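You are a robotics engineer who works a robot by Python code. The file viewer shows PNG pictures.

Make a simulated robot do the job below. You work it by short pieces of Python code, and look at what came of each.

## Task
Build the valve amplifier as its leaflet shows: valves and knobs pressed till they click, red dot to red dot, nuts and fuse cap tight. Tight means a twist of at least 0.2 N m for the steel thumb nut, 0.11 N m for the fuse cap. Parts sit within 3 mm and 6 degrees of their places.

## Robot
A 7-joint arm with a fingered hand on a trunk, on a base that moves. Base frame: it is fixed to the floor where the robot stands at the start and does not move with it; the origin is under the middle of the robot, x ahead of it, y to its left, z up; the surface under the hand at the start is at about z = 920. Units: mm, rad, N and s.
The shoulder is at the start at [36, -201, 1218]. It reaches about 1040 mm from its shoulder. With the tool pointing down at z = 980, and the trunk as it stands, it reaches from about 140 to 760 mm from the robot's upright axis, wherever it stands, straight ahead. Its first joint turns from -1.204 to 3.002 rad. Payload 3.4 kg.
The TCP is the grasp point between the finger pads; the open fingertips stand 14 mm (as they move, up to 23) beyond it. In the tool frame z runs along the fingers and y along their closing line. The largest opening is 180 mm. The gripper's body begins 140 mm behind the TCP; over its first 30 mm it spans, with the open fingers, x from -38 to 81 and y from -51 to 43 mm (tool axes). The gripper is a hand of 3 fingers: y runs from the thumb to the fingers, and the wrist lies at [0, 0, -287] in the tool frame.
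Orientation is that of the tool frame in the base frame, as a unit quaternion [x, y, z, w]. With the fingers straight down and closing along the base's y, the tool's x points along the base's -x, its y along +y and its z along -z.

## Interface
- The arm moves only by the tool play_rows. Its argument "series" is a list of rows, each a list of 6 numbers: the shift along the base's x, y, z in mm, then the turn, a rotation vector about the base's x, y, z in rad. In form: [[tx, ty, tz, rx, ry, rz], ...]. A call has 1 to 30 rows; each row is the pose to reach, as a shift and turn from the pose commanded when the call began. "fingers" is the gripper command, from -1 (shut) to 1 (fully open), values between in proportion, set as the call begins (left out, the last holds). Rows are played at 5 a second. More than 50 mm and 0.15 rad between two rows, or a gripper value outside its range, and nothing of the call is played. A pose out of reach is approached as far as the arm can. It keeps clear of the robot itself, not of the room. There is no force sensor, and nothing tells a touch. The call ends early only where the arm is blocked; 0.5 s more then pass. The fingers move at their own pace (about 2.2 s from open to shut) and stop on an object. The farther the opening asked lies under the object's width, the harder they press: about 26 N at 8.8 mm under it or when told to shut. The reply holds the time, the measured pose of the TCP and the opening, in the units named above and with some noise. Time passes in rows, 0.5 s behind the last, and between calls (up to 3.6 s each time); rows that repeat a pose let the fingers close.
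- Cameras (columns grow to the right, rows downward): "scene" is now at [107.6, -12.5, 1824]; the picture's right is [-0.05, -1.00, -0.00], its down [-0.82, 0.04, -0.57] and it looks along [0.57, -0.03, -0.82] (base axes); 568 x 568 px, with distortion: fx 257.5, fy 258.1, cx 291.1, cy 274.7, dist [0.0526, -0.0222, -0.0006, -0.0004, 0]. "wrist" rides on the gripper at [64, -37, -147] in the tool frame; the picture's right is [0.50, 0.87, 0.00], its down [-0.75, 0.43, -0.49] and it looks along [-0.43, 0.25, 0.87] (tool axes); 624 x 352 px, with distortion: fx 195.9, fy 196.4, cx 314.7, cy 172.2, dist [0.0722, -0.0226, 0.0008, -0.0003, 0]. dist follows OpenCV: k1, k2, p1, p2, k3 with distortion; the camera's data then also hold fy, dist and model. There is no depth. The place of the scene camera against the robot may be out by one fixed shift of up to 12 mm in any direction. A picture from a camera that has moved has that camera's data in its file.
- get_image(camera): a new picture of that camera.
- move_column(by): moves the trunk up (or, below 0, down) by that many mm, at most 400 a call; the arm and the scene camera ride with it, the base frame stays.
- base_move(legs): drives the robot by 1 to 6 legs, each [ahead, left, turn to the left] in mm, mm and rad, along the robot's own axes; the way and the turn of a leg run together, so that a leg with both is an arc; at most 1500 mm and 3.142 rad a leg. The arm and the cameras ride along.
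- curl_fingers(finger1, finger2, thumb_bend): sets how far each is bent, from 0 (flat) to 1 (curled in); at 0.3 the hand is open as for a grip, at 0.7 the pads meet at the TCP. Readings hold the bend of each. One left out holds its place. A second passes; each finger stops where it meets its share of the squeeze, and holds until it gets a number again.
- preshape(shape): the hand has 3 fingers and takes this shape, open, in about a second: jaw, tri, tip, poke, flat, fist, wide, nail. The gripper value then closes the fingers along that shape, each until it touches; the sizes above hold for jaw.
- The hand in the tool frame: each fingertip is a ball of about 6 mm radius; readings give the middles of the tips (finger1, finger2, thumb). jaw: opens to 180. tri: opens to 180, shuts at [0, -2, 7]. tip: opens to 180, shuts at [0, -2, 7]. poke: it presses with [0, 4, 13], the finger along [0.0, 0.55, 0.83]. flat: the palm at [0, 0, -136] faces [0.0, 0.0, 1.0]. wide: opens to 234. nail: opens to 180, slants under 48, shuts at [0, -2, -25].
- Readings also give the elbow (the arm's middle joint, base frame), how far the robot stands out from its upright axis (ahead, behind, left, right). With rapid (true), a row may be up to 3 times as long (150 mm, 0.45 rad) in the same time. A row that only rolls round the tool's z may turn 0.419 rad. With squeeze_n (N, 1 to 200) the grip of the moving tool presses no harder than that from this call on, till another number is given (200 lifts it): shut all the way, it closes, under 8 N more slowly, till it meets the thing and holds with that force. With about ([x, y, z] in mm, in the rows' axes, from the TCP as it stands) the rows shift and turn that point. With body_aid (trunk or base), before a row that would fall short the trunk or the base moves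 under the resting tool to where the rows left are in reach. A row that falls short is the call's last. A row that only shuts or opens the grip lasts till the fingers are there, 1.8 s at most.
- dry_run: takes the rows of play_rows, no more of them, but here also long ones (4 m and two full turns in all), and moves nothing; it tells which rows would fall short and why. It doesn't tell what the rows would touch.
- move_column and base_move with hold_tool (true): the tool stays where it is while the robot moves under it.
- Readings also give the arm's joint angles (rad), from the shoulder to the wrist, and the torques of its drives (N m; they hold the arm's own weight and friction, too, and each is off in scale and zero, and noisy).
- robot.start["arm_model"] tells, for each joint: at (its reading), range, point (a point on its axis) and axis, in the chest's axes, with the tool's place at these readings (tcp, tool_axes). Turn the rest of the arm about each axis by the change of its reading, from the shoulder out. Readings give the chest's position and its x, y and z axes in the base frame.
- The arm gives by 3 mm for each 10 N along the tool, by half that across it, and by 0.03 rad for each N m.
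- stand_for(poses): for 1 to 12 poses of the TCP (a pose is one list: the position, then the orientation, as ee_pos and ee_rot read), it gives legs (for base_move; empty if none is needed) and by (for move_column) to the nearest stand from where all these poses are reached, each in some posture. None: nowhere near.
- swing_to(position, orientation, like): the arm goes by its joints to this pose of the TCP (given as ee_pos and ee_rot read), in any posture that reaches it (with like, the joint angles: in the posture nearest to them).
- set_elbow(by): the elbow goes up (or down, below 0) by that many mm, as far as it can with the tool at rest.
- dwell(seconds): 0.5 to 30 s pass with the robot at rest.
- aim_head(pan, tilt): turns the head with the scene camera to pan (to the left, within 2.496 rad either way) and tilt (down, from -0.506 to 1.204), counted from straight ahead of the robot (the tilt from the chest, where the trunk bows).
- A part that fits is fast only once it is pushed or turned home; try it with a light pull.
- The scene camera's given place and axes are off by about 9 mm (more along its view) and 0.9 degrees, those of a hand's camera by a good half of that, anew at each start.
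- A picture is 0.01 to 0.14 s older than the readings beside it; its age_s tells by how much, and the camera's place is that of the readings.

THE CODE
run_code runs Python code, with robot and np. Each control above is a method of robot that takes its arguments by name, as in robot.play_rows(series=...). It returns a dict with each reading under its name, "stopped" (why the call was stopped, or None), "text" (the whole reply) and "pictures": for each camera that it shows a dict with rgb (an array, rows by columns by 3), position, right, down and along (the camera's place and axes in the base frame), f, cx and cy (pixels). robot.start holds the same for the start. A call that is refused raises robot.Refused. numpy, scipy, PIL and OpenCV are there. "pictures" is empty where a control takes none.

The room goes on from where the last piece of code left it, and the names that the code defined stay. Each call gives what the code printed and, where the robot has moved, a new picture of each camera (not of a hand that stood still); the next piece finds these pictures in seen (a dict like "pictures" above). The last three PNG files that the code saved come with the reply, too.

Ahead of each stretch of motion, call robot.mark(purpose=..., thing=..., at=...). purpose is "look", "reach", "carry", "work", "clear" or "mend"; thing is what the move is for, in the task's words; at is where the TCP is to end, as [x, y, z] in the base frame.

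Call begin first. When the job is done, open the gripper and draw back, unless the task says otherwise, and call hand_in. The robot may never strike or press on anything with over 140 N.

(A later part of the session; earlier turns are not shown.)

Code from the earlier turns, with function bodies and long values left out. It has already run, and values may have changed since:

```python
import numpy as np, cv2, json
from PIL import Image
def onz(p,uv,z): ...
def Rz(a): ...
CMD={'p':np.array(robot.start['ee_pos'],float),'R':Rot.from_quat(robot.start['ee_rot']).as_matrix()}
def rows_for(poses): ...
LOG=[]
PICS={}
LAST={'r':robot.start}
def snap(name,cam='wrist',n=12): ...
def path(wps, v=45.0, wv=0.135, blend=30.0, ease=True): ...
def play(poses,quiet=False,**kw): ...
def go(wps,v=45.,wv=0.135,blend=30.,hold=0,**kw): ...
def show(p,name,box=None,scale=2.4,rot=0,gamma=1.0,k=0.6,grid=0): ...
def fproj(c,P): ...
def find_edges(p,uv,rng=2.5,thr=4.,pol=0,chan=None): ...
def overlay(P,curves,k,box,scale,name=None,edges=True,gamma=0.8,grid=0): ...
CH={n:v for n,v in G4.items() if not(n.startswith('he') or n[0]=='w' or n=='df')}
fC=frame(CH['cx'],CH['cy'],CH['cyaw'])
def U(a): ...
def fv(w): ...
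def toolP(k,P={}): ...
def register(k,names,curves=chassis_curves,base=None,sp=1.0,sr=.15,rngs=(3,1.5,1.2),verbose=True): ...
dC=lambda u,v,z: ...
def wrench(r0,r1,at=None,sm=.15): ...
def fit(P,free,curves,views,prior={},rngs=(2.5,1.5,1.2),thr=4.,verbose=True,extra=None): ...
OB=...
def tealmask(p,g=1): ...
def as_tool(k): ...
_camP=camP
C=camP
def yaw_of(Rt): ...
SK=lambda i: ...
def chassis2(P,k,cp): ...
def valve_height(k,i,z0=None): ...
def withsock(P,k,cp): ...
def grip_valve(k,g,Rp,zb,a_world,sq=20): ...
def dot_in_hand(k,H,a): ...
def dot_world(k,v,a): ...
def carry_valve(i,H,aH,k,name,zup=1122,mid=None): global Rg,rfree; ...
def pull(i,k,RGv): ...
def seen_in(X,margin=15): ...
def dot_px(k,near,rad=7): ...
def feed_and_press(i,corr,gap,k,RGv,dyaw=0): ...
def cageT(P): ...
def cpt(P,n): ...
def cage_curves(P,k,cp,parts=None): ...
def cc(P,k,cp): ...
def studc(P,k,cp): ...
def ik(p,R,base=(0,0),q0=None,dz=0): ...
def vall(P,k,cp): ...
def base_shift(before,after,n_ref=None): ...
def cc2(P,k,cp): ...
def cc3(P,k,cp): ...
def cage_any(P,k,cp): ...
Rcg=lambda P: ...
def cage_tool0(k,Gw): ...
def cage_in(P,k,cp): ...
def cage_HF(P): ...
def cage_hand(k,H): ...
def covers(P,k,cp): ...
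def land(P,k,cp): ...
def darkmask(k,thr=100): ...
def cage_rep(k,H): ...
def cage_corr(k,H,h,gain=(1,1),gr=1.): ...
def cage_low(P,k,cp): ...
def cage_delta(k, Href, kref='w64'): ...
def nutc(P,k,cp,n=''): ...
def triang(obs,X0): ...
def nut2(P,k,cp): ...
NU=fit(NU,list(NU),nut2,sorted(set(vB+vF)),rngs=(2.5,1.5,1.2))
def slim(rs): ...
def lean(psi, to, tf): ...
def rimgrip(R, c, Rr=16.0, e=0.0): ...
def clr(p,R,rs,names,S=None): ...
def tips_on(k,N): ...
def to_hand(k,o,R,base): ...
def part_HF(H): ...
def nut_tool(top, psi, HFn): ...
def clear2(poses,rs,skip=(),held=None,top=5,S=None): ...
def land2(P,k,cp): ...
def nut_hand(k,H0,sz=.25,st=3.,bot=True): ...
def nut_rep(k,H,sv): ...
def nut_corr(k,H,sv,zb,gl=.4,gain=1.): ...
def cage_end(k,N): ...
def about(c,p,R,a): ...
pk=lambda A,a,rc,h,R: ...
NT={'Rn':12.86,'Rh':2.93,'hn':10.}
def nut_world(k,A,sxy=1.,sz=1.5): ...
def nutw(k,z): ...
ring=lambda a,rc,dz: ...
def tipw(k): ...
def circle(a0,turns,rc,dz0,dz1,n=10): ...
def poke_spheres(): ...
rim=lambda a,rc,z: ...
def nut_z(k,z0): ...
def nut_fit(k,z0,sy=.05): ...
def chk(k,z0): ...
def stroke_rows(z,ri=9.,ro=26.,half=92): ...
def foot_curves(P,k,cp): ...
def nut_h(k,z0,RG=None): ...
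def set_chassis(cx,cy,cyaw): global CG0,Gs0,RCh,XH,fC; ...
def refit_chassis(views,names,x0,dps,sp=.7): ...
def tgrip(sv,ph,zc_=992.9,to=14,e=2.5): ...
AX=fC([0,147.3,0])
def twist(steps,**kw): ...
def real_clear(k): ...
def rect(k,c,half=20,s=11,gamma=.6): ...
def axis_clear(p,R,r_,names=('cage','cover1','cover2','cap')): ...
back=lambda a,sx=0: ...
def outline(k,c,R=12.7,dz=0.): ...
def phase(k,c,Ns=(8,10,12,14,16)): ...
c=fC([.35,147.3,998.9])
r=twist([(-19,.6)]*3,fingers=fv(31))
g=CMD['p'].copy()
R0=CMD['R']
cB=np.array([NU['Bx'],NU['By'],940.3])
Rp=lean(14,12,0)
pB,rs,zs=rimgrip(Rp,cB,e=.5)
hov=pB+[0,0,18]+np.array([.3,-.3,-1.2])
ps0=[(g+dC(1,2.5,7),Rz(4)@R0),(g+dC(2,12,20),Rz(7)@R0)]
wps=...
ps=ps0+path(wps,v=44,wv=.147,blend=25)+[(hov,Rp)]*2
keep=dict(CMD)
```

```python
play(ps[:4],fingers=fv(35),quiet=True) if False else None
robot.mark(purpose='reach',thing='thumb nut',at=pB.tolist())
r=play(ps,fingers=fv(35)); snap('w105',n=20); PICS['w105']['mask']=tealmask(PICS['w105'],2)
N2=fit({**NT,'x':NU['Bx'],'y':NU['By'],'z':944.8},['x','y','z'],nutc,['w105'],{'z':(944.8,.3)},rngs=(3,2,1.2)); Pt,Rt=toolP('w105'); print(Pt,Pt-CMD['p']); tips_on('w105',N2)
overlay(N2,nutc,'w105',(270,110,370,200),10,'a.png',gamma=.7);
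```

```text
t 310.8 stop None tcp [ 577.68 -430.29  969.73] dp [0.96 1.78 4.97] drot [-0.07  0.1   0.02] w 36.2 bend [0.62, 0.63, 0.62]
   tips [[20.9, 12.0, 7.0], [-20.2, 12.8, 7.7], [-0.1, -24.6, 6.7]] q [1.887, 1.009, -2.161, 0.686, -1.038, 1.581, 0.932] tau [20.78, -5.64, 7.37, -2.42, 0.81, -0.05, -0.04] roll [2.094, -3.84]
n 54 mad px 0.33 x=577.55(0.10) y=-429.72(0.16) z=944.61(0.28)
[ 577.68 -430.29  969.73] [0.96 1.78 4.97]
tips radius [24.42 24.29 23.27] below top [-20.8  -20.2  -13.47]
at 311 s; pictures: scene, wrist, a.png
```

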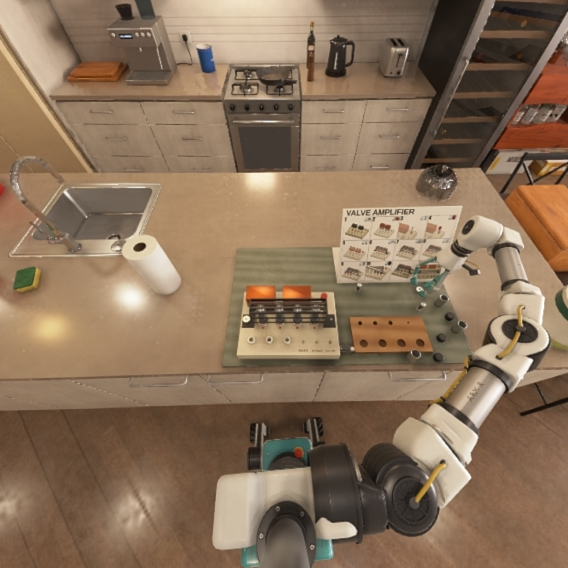

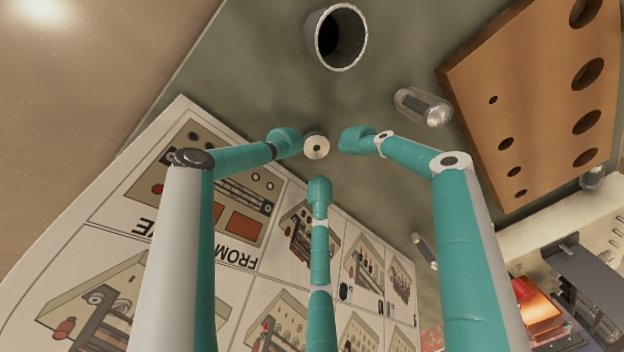

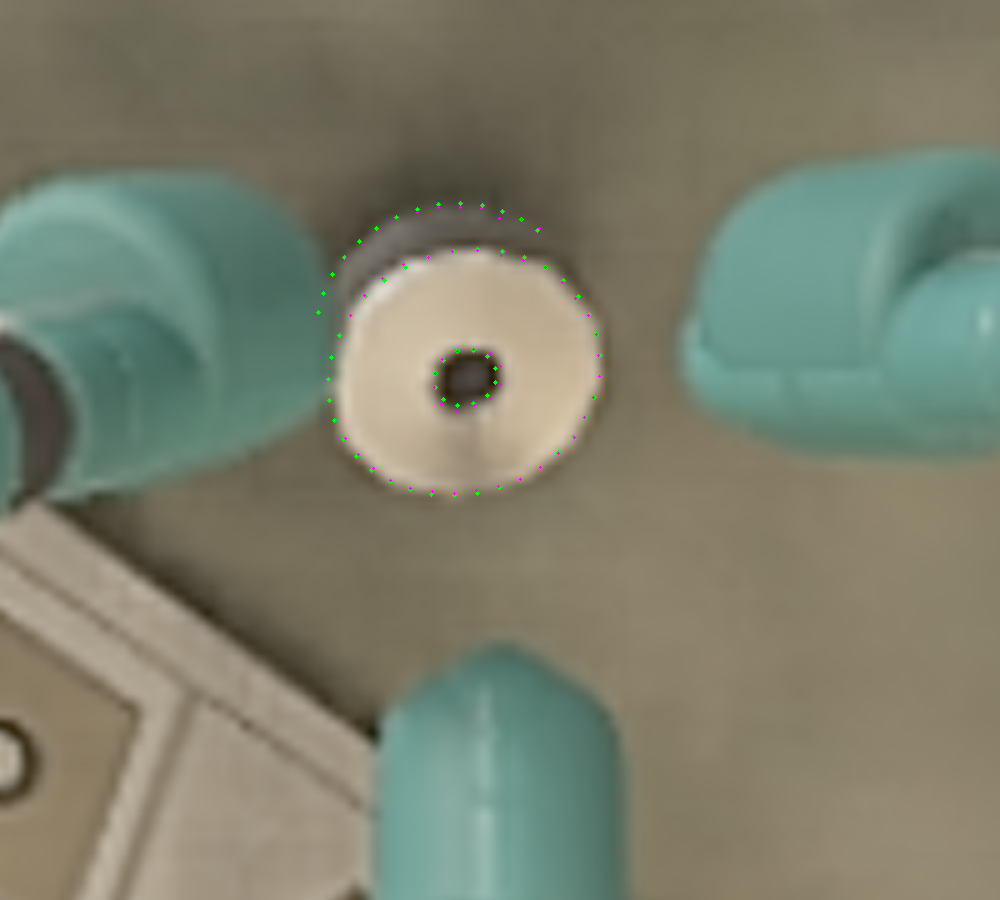

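```python
RGr=['h1','h2','h3','H1','H2','rB','rL','rF','rR']
def nutB_look(k):
    register(k,RGr,curves=chassis2,sp=1.,sr=.12,rngs=(3,2,1.2))
    N=fit({**NT,'x':NU['Bx'],'y':NU['By'],'z':944.8},['x','y','z'],nutc,[k],{'z':(944.8,.3)},rngs=(3,2,1.2)); Pt,Rt=toolP(k); print(Pt,Pt-CMD['p']); tips_on(k,N); return N,Pt
N2,Pt=nutB_look('w105'); goal=pB+[N2['x']-NU['Bx'],N2['y']-NU['By'],-.6]; print(goal-Pt)
g=CMD['p']+(goal-Pt)*[.8,.8,1]+[0,0,2.]; 
r=play([(g+[0,0,10],Rp),(g+[0,0,2],Rp),(g,Rp),(g,Rp)]); snap('w106',n=16); PICS['w106']['mask']=tealmask(PICS['w106'],2); N2,Pt=nutB_look('w106')
```

```text
n 132 mad px 0.13 w105_0=-1.40(0.16) w105_1=0.01(0.24) w105_2=-1.21(0.37) w105_3=0.07(0.05) w105_4=-0.09(0.05) w105_5=0.05(0.03)
n 53 mad px 0.41 x=575.95(0.10) y=-430.26(0.17) z=944.48(0.28)
[ 576.28 -430.28  968.51] [-0.43  1.79  3.76]
tips radius [24.39 24.85 22.78] below top [-19.68 -19.16 -12.36]
[  0.13  -1.86 -21.16]
t 312.1 stop None tcp [ 576.26 -432.39  949.47] dp [-0.56  1.18  3.88] drot [-0.2   0.07  0.17] w 34.8 bend [0.62, 0.63, 0.63]
   tips [[20.9, 12.0, 7.0], [-20.2, 12.8, 7.7], [-0.1, -22.4, 7.1]] q [1.848, 1.014, -2.152, 0.686, -1.031, 1.55, 0.923] tau [18.49, -5.33, 5.92, -2.02, 0.55, -0.06, -0.07] roll [2.094, -3.84]
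n 116 mad px 0.14 w106_0=-0.83(0.18) w106_1=-0.01(0.27) w106_2=-0.07(0.35) w106_3=0.11(0.05) w106_4=-0.12(0.05) w106_5=-0.11(0.04)
n 59 mad px 0.48 x=576.15(0.11) y=-430.01(0.17) z=944.27(0.27)
[ 575.43 -432.39  949.4 ] [-1.39  1.17  3.81]
tips radius [24.78 22.39 22.62] below top [-0.75 -0.25  6.43]
at 312 s; pictures: scene, wrist
```

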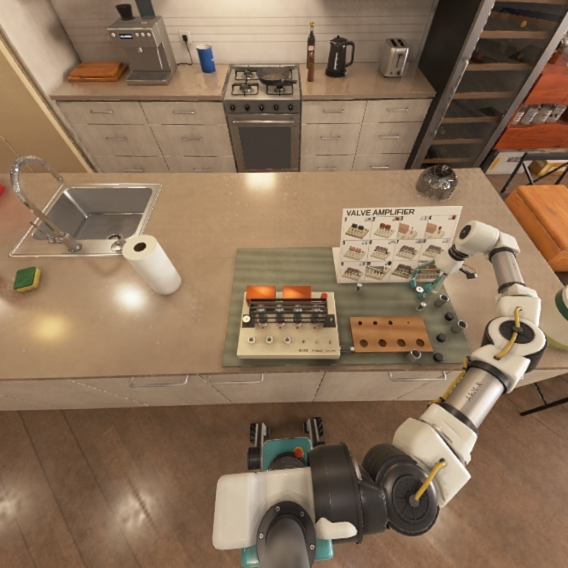

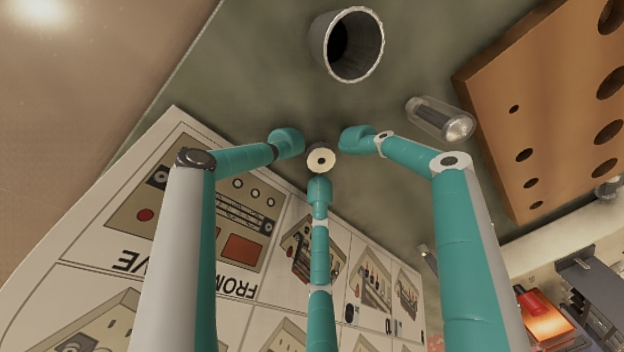

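```python
for k,rx,ry in(('w71',-12,0),('w72',-12,0),('w73',-12,0),('w74',-8,0),('w98',-12,-3),('w99',-12,-3),('w105',-12,0),('w106',-12,0)):
    z0={'w71':-21,'w105':-24}.get(k,-2); print(k,end=' ')
    h=fit({**NT,'x':0.,'y':1.+(z0+2)*-.2*-1*0,'z':z0,'rx':rx,'ry':ry} if abs(z0)<5 else to_hand(k,[N2['x'],N2['y'],944.5] if k=='w105' else [321.9,-209.1,944.6],np.eye(3),NT),['x','y','z'],lambda P,k,cp:{'top':nutc(P,k,cp)['top']},[as_tool(k)],rngs=(3,2,1.2))
print(wrench(LOG[-2],LOG[-1])[0])
Image.fromarray(np.hstack([show(PICS[k],None,(290,125,355,190),7,gamma=.7,grid=10) for k in('w72','w106','w98')])).save('a.png')
```

```text
w71 n 35 mad px 0.21 x=1.75(0.28) y=-2.08(0.19) z=-21.68(0.74)
w72 n 36 mad px 0.18 x=0.28(0.25) y=0.89(0.18) z=-3.13(0.60)
w73 n 21 mad px 0.13 x=-1.47(0.31) y=0.28(0.20) z=1.29(0.72)
w74 n 22 mad px 0.23 x=-0.51(0.33) y=0.15(0.22) z=-1.54(0.75)
w98 n 35 mad px 0.15 x=1.18(0.26) y=1.69(0.17) z=-2.68(0.59)
w99 n 24 mad px 0.19 x=-0.00(0.33) y=2.02(0.21) z=-2.09(0.72)
w105 n 33 mad px 0.16 x=0.51(0.29) y=-4.32(0.20) z=-26.17(0.79)
w106 n 36 mad px 0.22 x=2.40(0.27) y=1.71(0.19) z=-8.14(0.63)
[ 0.27 -0.53  4.   -0.05  0.02 -0.02]
at 312 s; pictures: a.png
```

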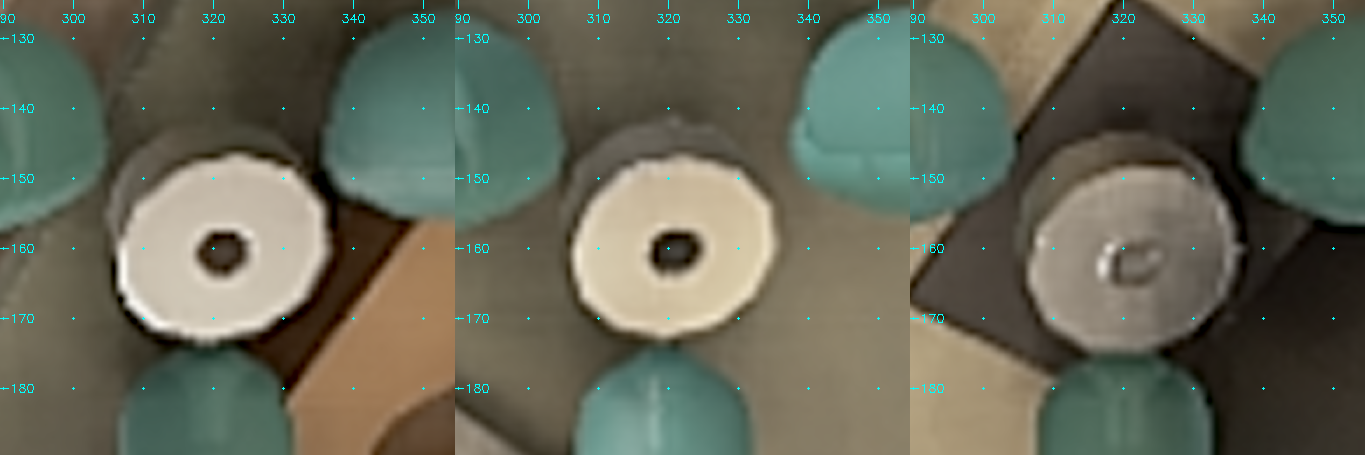

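```python
import inspect
from PIL import Image
Image.fromarray(PICS['w106']['rgb']).resize((1248,704),Image.BICUBIC).save('a.png')
snap('s107',cam='scene'); Image.fromarray(PICS['s107']['rgb']).resize((1136,1136),Image.BICUBIC).save('b.png')
```

```text
at 312 s; pictures: a.png, b.png
```

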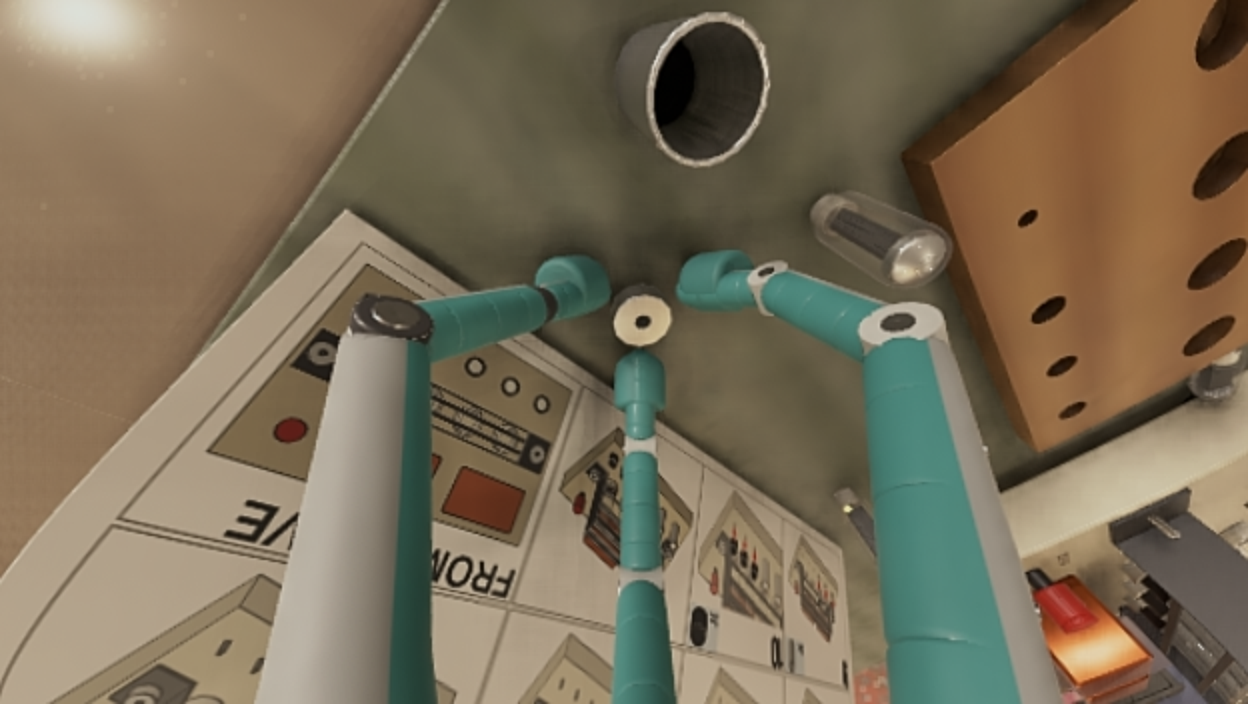

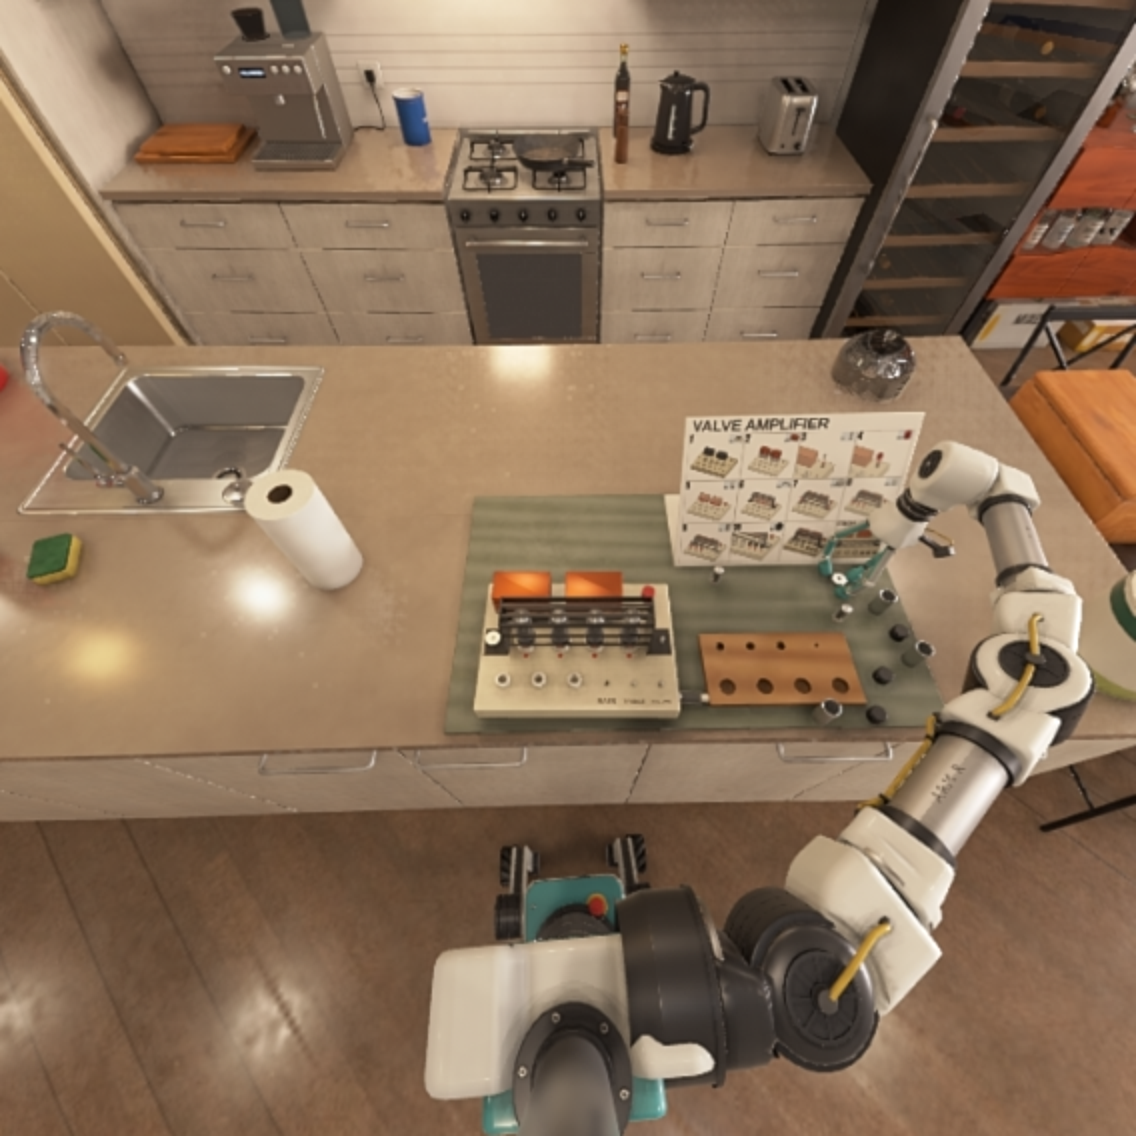

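```python
robot.mark(purpose='reach',thing='thumb nut',at=[576,-431,945])
Rp=lean(14,10.5,0)
p=CMD['p']+[1.0,0.3,-3.2]
r=go([(p,Rp)],hold=2)
snap('w108'); PICS['w108']['mask']=tealmask(PICS['w108'],2)
N,Pt=nutB_look('w108')
print(wrench(PICS['w106']['read'],LAST['r'])[0])
```

```text
t 313.3 stop None tcp [ 577.05 -431.6   947.61] dp [-0.77  1.66  5.22] drot [-0.14 -0.36 -0.28] w 35.6 bend [0.62, 0.63, 0.62]
   tips [[20.9, 12.0, 7.0], [-20.2, 12.8, 7.7], [-0.1, -22.4, 7.1]] q [1.864, 1.026, -2.157, 0.73, -1.059, 1.52, 0.956] tau [16.01, -6.23, 5.65, -1.39, 0.58, -1.11, -0.16] roll [2.094, -3.84]
n 98 mad px 0.16 w108_0=-1.56(0.18) w108_1=-0.45(0.26) w108_2=0.35(0.36) w108_3=-0.09(0.05) w108_4=-0.02(0.06) w108_5=-0.02(0.04)
n 56 mad px 0.45 x=576.07(0.11) y=-430.15(0.16) z=944.30(0.27)
[ 575.49 -432.05  947.96] [-2.33  1.21  5.56]
tips radius [24.64 22.79 22.52] below top [1.23 1.55 7.29]
[-3.64 -0.74  5.64 -0.03  0.03 -0.08]
at 313 s; pictures: scene, wrist
```

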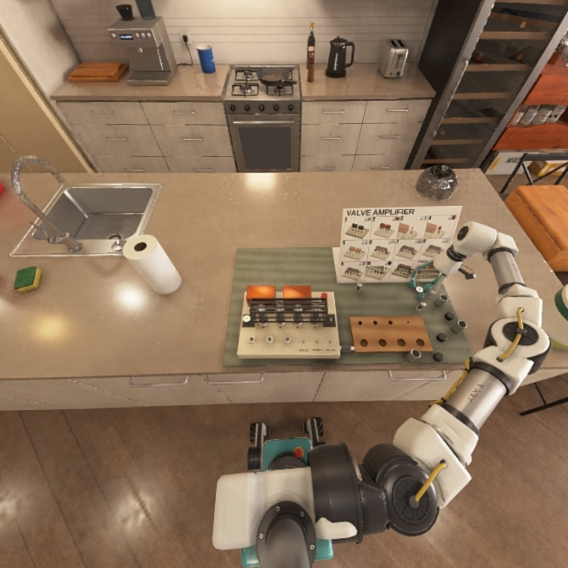

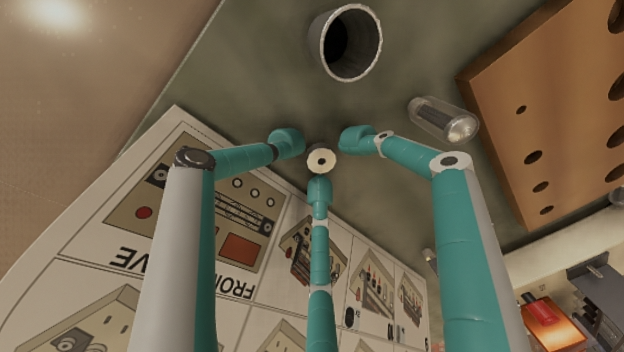

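```python
r=play([(CMD['p']+[0,0,.6],CMD['R'])]*5,fingers=-1,squeeze_n=20)
snap('w109'); PICS['w109']['mask']=tealmask(PICS['w109'],2)
N,Pt=nutB_look('w109')
u=fproj(C('w109'),np.array([[N['x'],N['y'],N['z']]]))[0].astype(int)
show(PICS['w109'],'a.png',(u[0]-50,u[1]-45,u[0]+50,u[1]+45),8,gamma=.7)
```

```text
t 315.3 stop None tcp [ 579.13 -432.24  946.81] dp [1.31 1.02 3.81] drot [-0.08 -0.26 -0.14] w 21.9 bend [0.65, 0.67, 0.66]
   tips [[16.0, 8.9, 6.3], [-13.4, 7.0, 6.4], [0.4, -12.6, 6.6]] q [1.861, 1.026, -2.155, 0.724, -1.058, 1.518, 0.949] tau [17.23, -5.56, 6.91, -1.45, 1.15, 0.42, -0.14] roll [2.094, -3.84]
n 96 mad px 0.19 w109_0=-1.72(0.18) w109_1=-1.85(0.27) w109_2=-0.78(0.37) w109_3=-0.09(0.05) w109_4=-0.14(0.06) w109_5=0.02(0.04)
n 35 mad px 0.37 x=575.39(0.13) y=-430.58(0.18) z=944.64(0.28)
[ 577.41 -434.1   946.03] [-0.41 -0.83  3.03]
tips radius [16.02 15.12 15.15] below top [3.33 3.58 7.35]
at 315 s; pictures: scene, wrist, a.png
```

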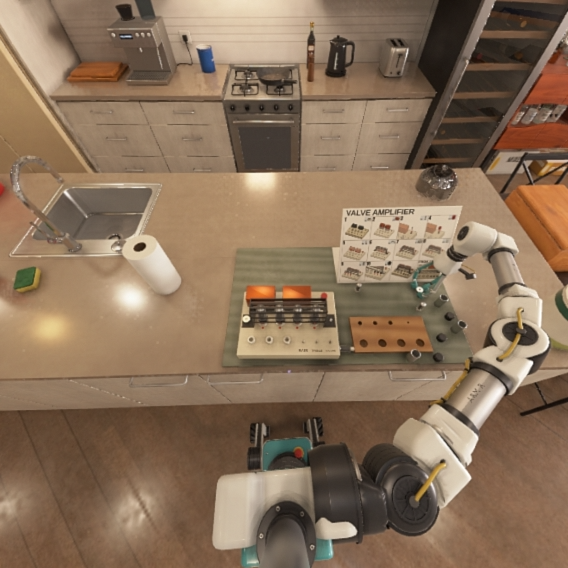

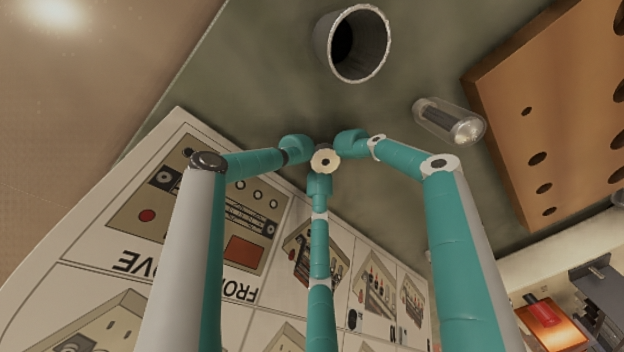

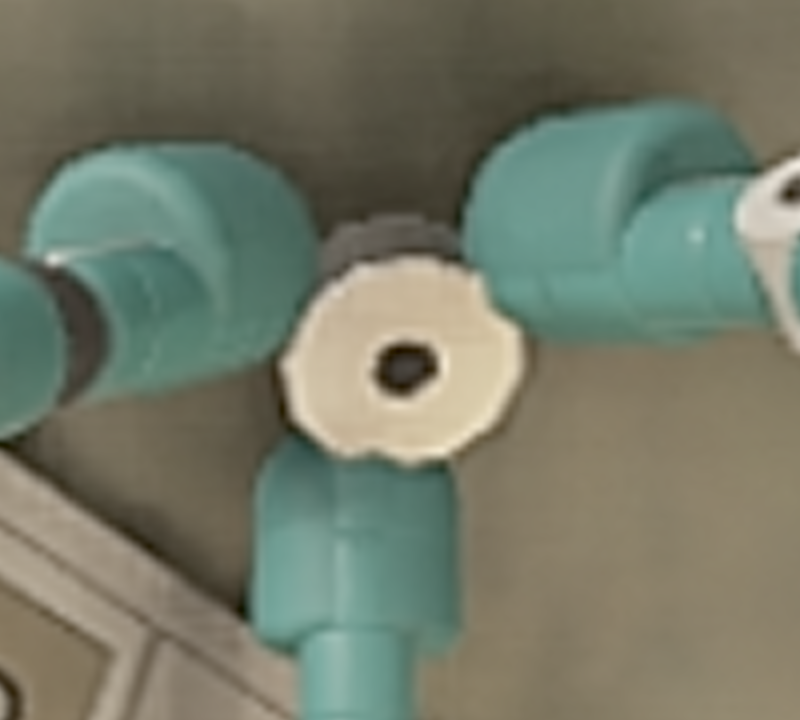

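```python
H0=to_hand('w109',[N['x'],N['y'],N['z']],np.eye(3),NT); print(H0)
HB=nut_hand('w109',H0)
overlay(HB,nut_hand.cv,as_tool('w109'),(u[0]-30,u[1]-30,u[0]+30,u[1]+30),12,'a.png')
print(PICS['s95'].get('dp'),PICS['s95'].get('reg'))
snap('s109',cam='scene')
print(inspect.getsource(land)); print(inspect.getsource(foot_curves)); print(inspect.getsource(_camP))
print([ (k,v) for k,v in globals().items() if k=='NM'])
PICS['s109']['dp']=PICS['s95']['dp'].copy()
u2=fproj(C('s109'),fC([0,0,980])[None])[0].astype(int)
overlay(CH,land2,'s109',(u2[0]-70,u2[1]-50,u2[0]+70,u2[1]+50),8,'b.png',edges=False)
```

```text
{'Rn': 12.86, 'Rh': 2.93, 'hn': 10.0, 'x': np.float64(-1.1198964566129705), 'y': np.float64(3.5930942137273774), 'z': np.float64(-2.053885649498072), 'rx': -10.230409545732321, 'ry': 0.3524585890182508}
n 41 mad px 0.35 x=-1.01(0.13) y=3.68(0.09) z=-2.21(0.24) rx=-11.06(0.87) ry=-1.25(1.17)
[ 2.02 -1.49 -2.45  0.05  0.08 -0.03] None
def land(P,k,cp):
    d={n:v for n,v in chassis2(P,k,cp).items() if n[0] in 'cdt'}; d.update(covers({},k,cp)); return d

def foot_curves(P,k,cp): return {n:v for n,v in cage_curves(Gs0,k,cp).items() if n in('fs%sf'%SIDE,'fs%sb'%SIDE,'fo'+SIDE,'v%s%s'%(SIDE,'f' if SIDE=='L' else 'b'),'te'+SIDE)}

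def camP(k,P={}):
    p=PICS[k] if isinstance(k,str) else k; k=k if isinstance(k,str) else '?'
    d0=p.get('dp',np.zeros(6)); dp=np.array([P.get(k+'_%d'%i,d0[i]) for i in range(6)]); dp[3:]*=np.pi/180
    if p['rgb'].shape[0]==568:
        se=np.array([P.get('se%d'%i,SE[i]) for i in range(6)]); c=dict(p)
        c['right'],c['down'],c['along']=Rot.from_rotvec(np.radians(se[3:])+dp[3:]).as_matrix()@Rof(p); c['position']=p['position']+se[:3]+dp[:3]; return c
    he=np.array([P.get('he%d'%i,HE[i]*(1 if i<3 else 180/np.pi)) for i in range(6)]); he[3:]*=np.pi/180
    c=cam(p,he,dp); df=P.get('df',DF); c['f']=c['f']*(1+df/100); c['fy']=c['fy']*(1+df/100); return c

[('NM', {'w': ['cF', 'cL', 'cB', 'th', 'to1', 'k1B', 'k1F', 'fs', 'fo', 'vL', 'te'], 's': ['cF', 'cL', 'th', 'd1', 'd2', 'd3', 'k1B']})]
at 315 s; pictures: a.png, b.png
```

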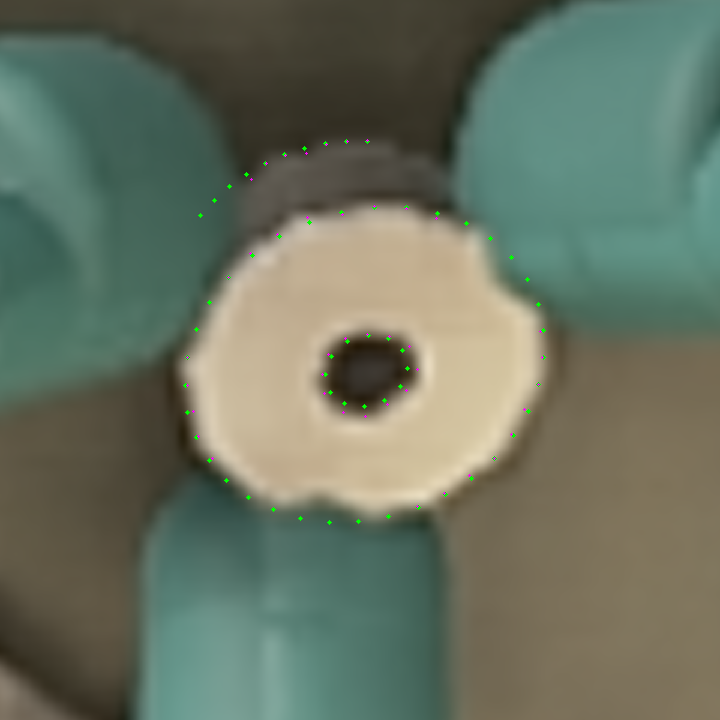

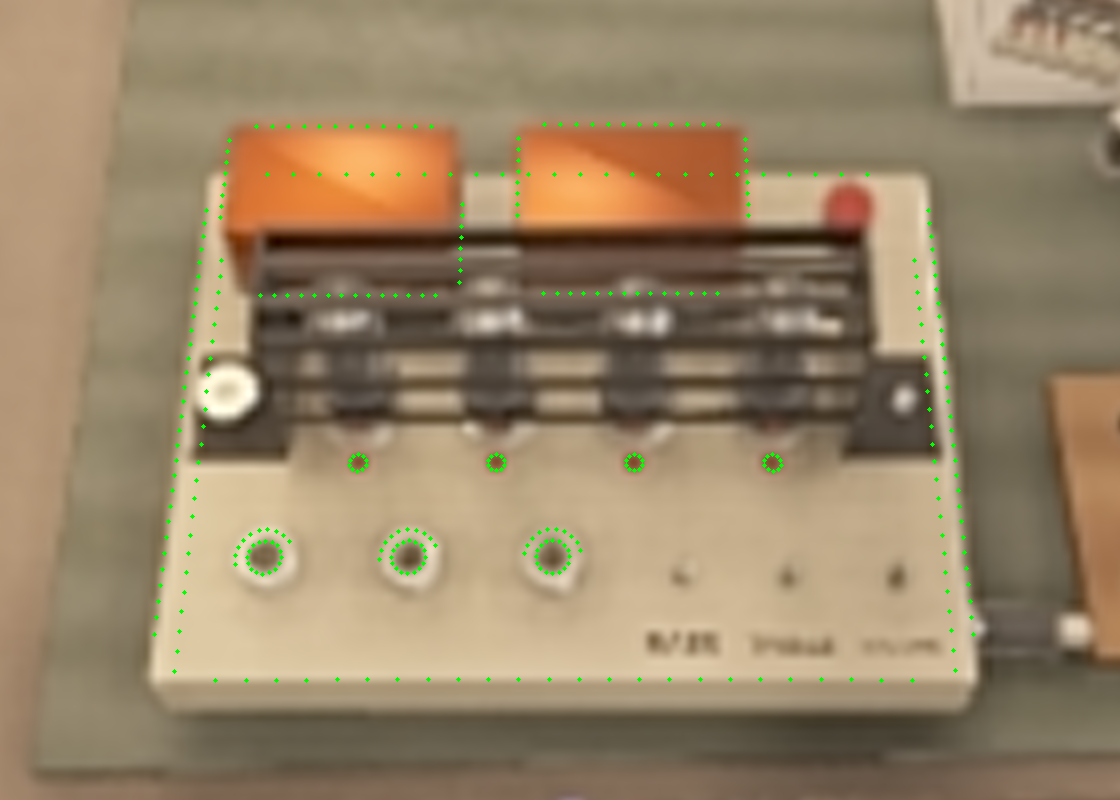

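```python
sv=-1; SIDE='R'; HFn=part_HF(HB)
psiN=CH['cyaw']+6
pA,RA=nut_tool(fC([0,-148-12,1016]),psiN,HFn)
print(pA,yaw_of(RA),RA[:,2])
err=np.array([-0.5,0.5,1.5])
wps=[(CMD['p']+[0,0,62],CMD['R']),(np.array([520,-260,1030.]),RA),(pA-err+dC(0,-25,6),RA),(pA-err,RA)]
ps=path(wps,v=45)
print(len(ps),list(OB.keys()))
clear2(ps[2:],[17,15,13],skip=('mat','nutB'),top=8)
pE,RE=nut_tool(fC([0,-148,1002.6]),psiN,HFn)
keep=dict(CMD); CMD['p'],CMD['R']=pA,RA
clear2([(pE,RE),about(fC([0,-148,1000]),pE,RE,-12)],[18,15,13],skip=('mat','nutB'),top=8)
CMD.update(keep)
print(robot.dry_run(series=rows_for(ps))['text'])
```

```text
[ 450.75  -68.   1017.44] 2.302720764827842 [-0.03  0.19 -0.98]
11 ['mat', 'chassis', 'rack', 'cover1', 'cover2', 'smallA', 'smallB', 'cap', 'nutB', 'shieldA', 'shieldB', 'shieldC', 'knobA', 'knobB', 'knobC', 'leaflet', 'towel', 'ssock1', 'ssock2', 'ssock3', 'cage', 'cagefeet', 'lying', 'studL', 'studR', 'shaft0', 'shaft1', 'shaft2']
clear [('studR', (10.6, 8)), ('cage', (17.4, 8)), ('cagefeet', (20.4, 8)), ('chassis', (21.2, 8)), ('smallA', (22.6, 0)), ('leaflet', (26.3, 0)), ('cap', (34.4, 8)), ('shaft2', (46.5, 8))]
clear [('studR', (5.0, 0)), ('cage', (5.1, 1)), ('cagefeet', (5.2, 1)), ('chassis', (8.7, 1)), ('cap', (26.6, 1)), ('shaft2', (36.2, 0)), ('cover2', (46.3, 0)), ('shaft1', (51.0, 1))]
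every row is in reach
fingertips at the last pose, as now bent (base frame): [[434.0, -59.0, 1012.0], [463.0, -60.0, 1012.0], [450.0, -80.0, 1008.0]]
at 315 s; pictures: scene, wrist
```

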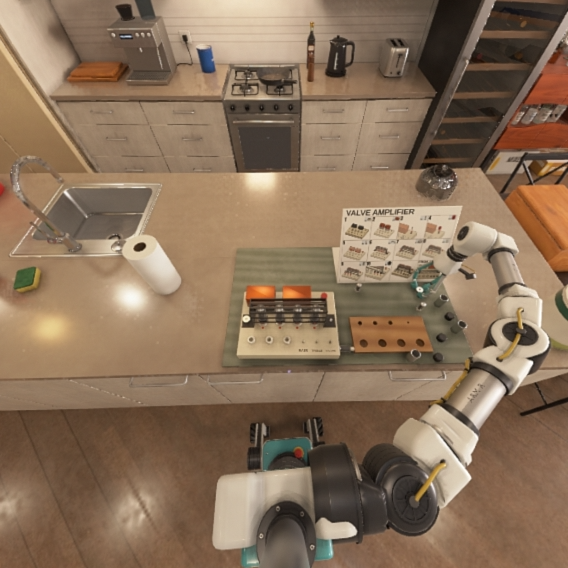

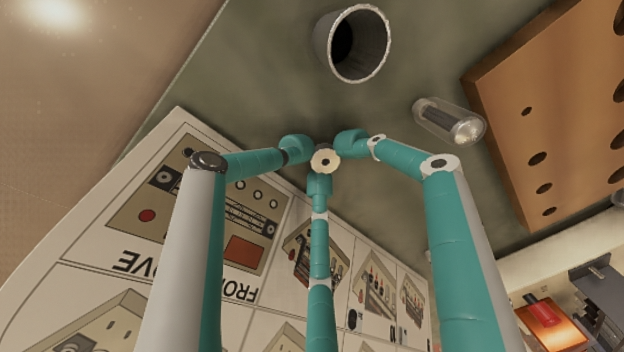

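```python
robot.mark(purpose='carry',thing='thumb nut',at=list(map(float,pE)))
OB.pop('nutB',None)
ps=[(CMD['p']+[0,0,8],CMD['R'])]+ps
r=play(ps+[ps[-1]])
snap('w110'); PICS['w110']['mask']=tealmask(PICS['w110'],2); snap('s110',cam='scene')
overlay(CH,lambda P,k,cp:{**land2(P,k,cp),**foot_curves(P,k,cp)},'w110',(0,0,624,352),2.4,'a.png',edges=False)
```

```text
t 319.3 stop None tcp [ 451.9   -68.86 1014.54] dp [ 0.65 -0.36 -1.4 ] drot [-0.05 -0.   -0.16] w 20.5 bend [0.65, 0.67, 0.66]
   tips [[15.6, 8.9, 7.2], [-12.1, 7.3, 6.5], [0.2, -12.2, 5.0]] q [2.178, 1.035, -2.122, 1.873, -1.166, 1.33, 2.251] tau [16.72, -6.97, 10.04, -1.59, 0.85, -0.25, -0.09] roll [0.873, -5.236]
at 319 s; pictures: scene, wrist, a.png
```

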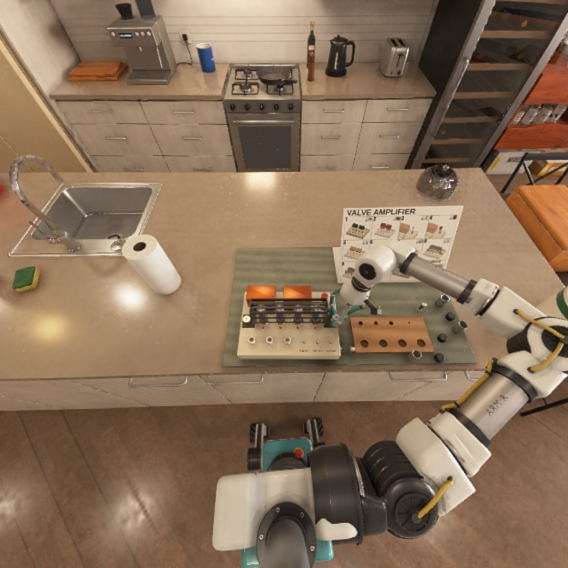

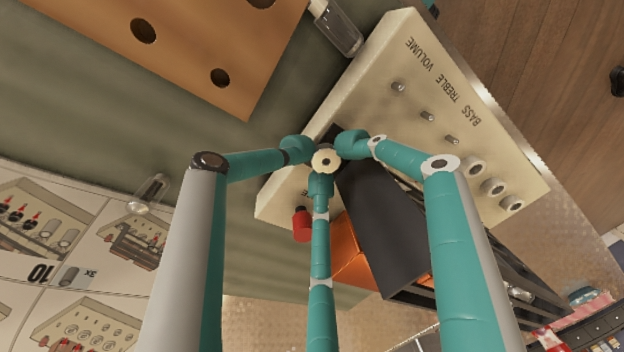

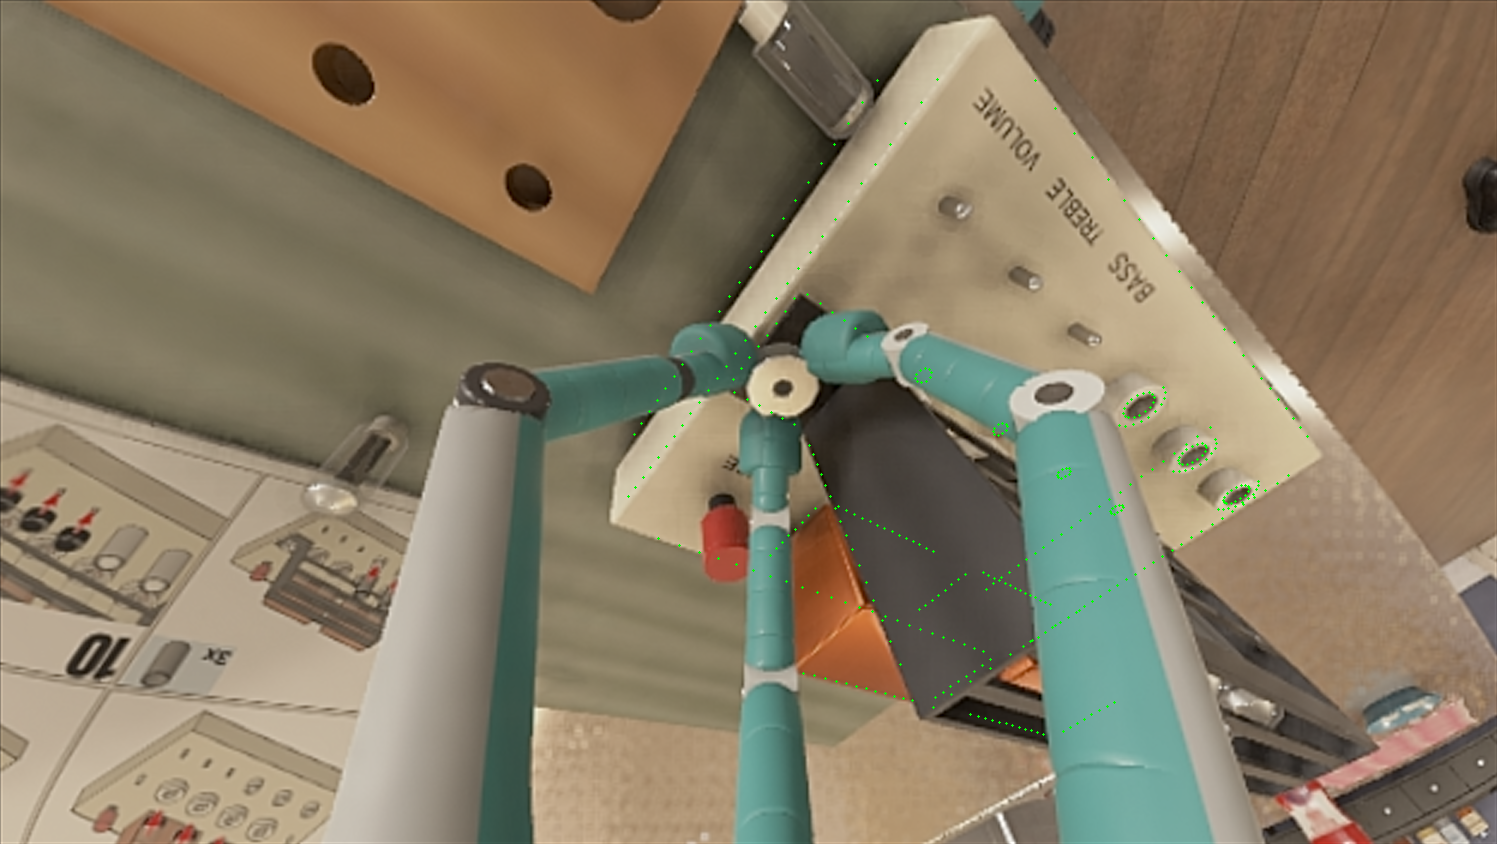

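```python
print(land2(CH,'w110',C('w110')['position']).keys(), foot_curves(CH,'w110',C('w110')['position']).keys())
RGR=['cF','cR','cB','cL','th','k2B','k2R']
cvR=lambda P,k,cp:{**land2(P,k,cp),**foot_curves(P,k,cp)}
register('w110',RGR+['fs','fo','vR','te'],curves=cvR,sp=1.5,sr=.12,rngs=(3,2,1.2))
print({n:(round(float(np.mean(v)),2),len(v)) for (kk,n),v in fit.R.items()})
overlay(CH,register.cf,'w110',(230,0,570,320),4,'a.png')
HB=nut_hand('w110',HB)
nut_rep('w110',HB,-1)
overlay(HB,nut_hand.cv,as_tool('w110'),(u[0]-36,u[1]-42,u[0]+36,u[1]+30),12,'b.png',gamma=.5)
print(fproj(C('w110'),fC([0,-148,998])[None]),u)
```

```text
dict_keys(['d1', 'd2', 'd3', 'd4', 'th1', 'th2', 'th3', 'cF', 'cL', 'cB', 'cR', 'to1', 'to2', 'to3', 'k1B', 'k1L', 'k2B', 'k2L', 'm1F', 'm1R', 'm2F', 'm2R', 'bL', 'bR']) dict_keys(['fsRf', 'fsRb', 'vRb', 'foR', 'teR'])
n 148 mad px 0.28 w110_0=-0.53(0.09) w110_1=0.51(0.10) w110_2=-1.91(0.08) w110_3=0.17(0.02) w110_4=-0.47(0.04) w110_5=-0.03(0.03)
{'th1': (-0.01, 16), 'th2': (-0.05, 16), 'th3': (0.01, 16), 'cF': (-0.05, 24), 'cL': (0.05, 14), 'cB': (-0.46, 4), 'cR': (0.04, 19), 'k2B': (0.19, 12), 'fsRf': (0.65, 2), 'fsRb': (0.38, 2), 'vRb': (-0.12, 15), 'foR': (0.35, 4), 'teR': (0.09, 4)}
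n 42 mad px 0.47 x=-1.43(0.13) y=4.26(0.10) z=-2.43(0.24) rx=-8.11(0.87) ry=0.81(1.24)
w110 top [   0.18  -11.74 1011.09] bottom [ -0.29 -11.01 996.61] lean [ 1.86 -2.88] true-cmd [ 0.12  0.14 -3.31]
[[332.8  159.25]] [325 161]
at 319 s; pictures: a.png, b.png
```

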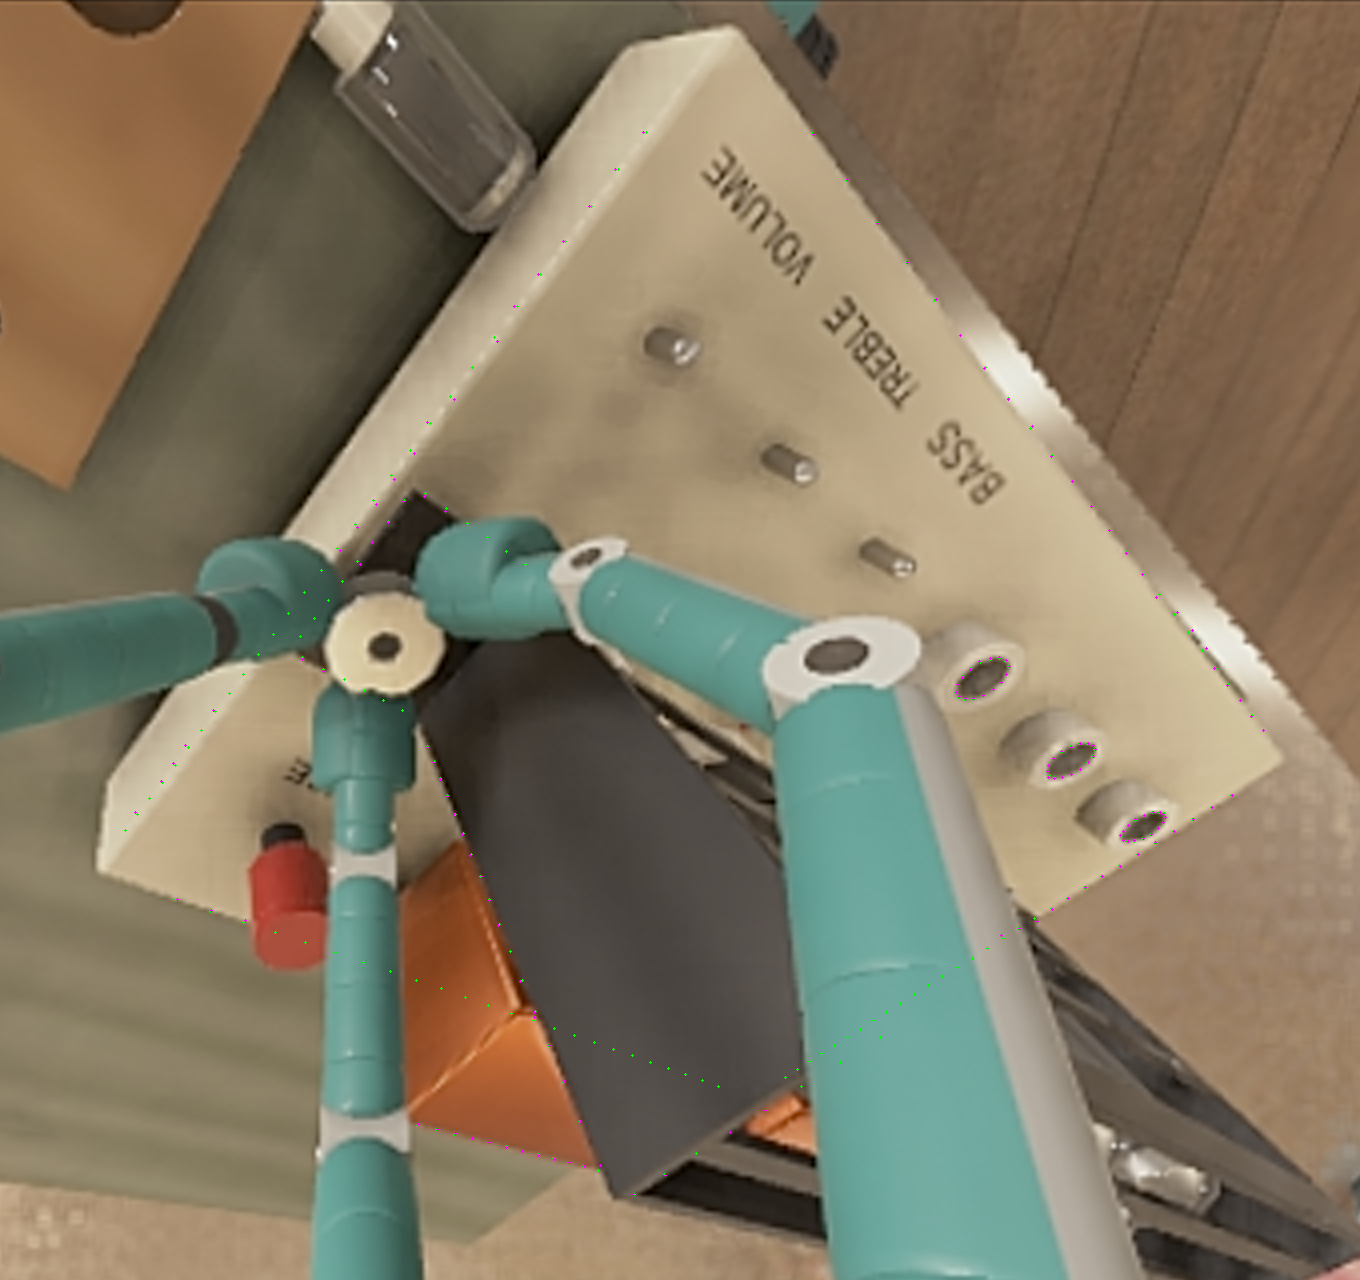

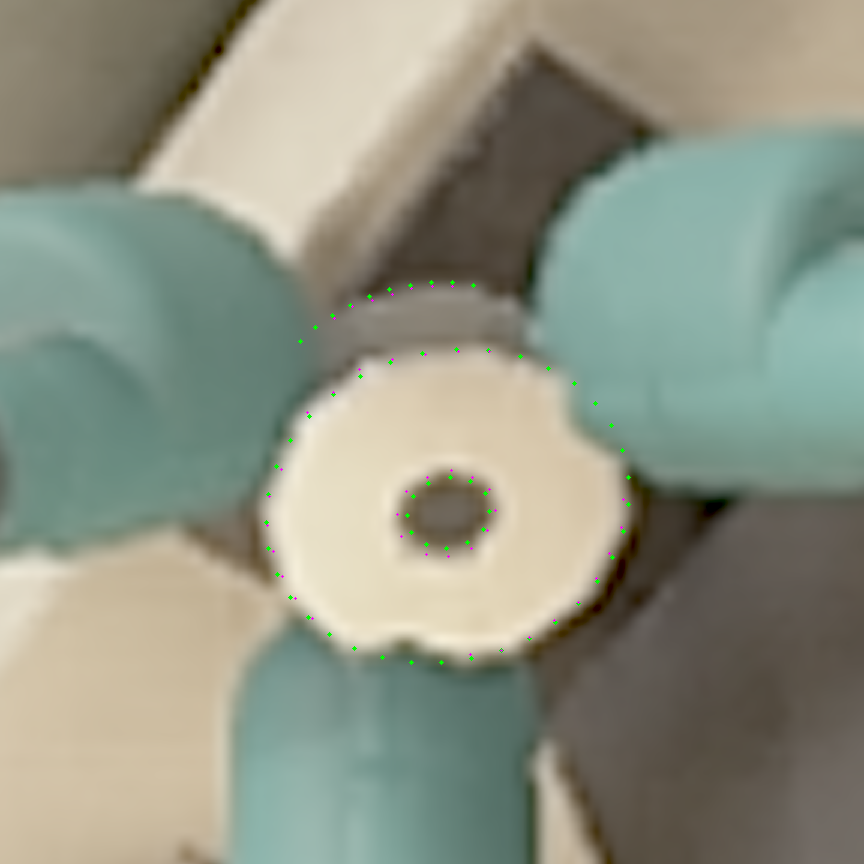

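```python
p1,R1=nut_corr('w110',HB,-1,1000.6,gl=.5)
print(p1-CMD['p'])
ps=[(CMD['p']+[0,0,5],CMD['R']),((CMD['p']+p1)/2+[0,0,3],R1),(p1+[0,0,.5],R1),(p1,R1),(p1,R1)]
r=play(ps)
def lookR(k,H):
    snap(k); PICS[k]['mask']=tealmask(PICS[k],2)
    register(k,RGR+['fs','fo','vR','te'],curves=cvR,sp=1.5,sr=.15,rngs=(3,2,1.2))
    H=nut_hand(k,H); nut_rep(k,H,-1); return H
HB=lookR('w111',HB); rfree=LAST['r']
overlay(HB,nut_hand.cv,as_tool('w111'),(u[0]-36,u[1]-42,u[0]+36,u[1]+30),12,'b.png',gamma=.5)
```

```text
w110 top [   0.18  -11.74 1011.09] bottom [ -0.29 -11.01 996.61] lean [ 1.86 -2.88] true-cmd [ 0.12  0.14 -3.31]
[ 0.76 11.48  4.14]
t 320.4 stop None tcp [ 453.91  -56.06 1020.55] dp [1.9  0.95 0.47] drot [-0.09 -0.18 -0.22] w 19.8 bend [0.65, 0.66, 0.66]
   tips [[15.6, 8.9, 7.2], [-12.1, 7.3, 6.5], [0.2, -12.2, 5.0]] q [2.187, 0.991, -2.108, 1.883, -1.176, 1.33, 2.304] tau [17.31, -6.43, 10.03, -1.97, 0.98, -0.33, -0.1] roll [0.873, -5.236]
n 147 mad px 0.24 w111_0=-1.12(0.09) w111_1=1.31(0.09) w111_2=-2.00(0.08) w111_3=0.23(0.02) w111_4=-0.37(0.04) w111_5=0.04(0.03)
n 43 mad px 0.39 x=-1.37(0.13) y=4.24(0.10) z=-2.68(0.24) rx=-7.67(0.96) ry=0.18(1.08)
w111 top [   0.75    1.92 1016.62] bottom [   0.68    2.41 1002.13] lean [ 0.29 -1.96] true-cmd [ 0.78  2.27 -1.53]
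at 320 s; pictures: scene, wrist, b.png
```

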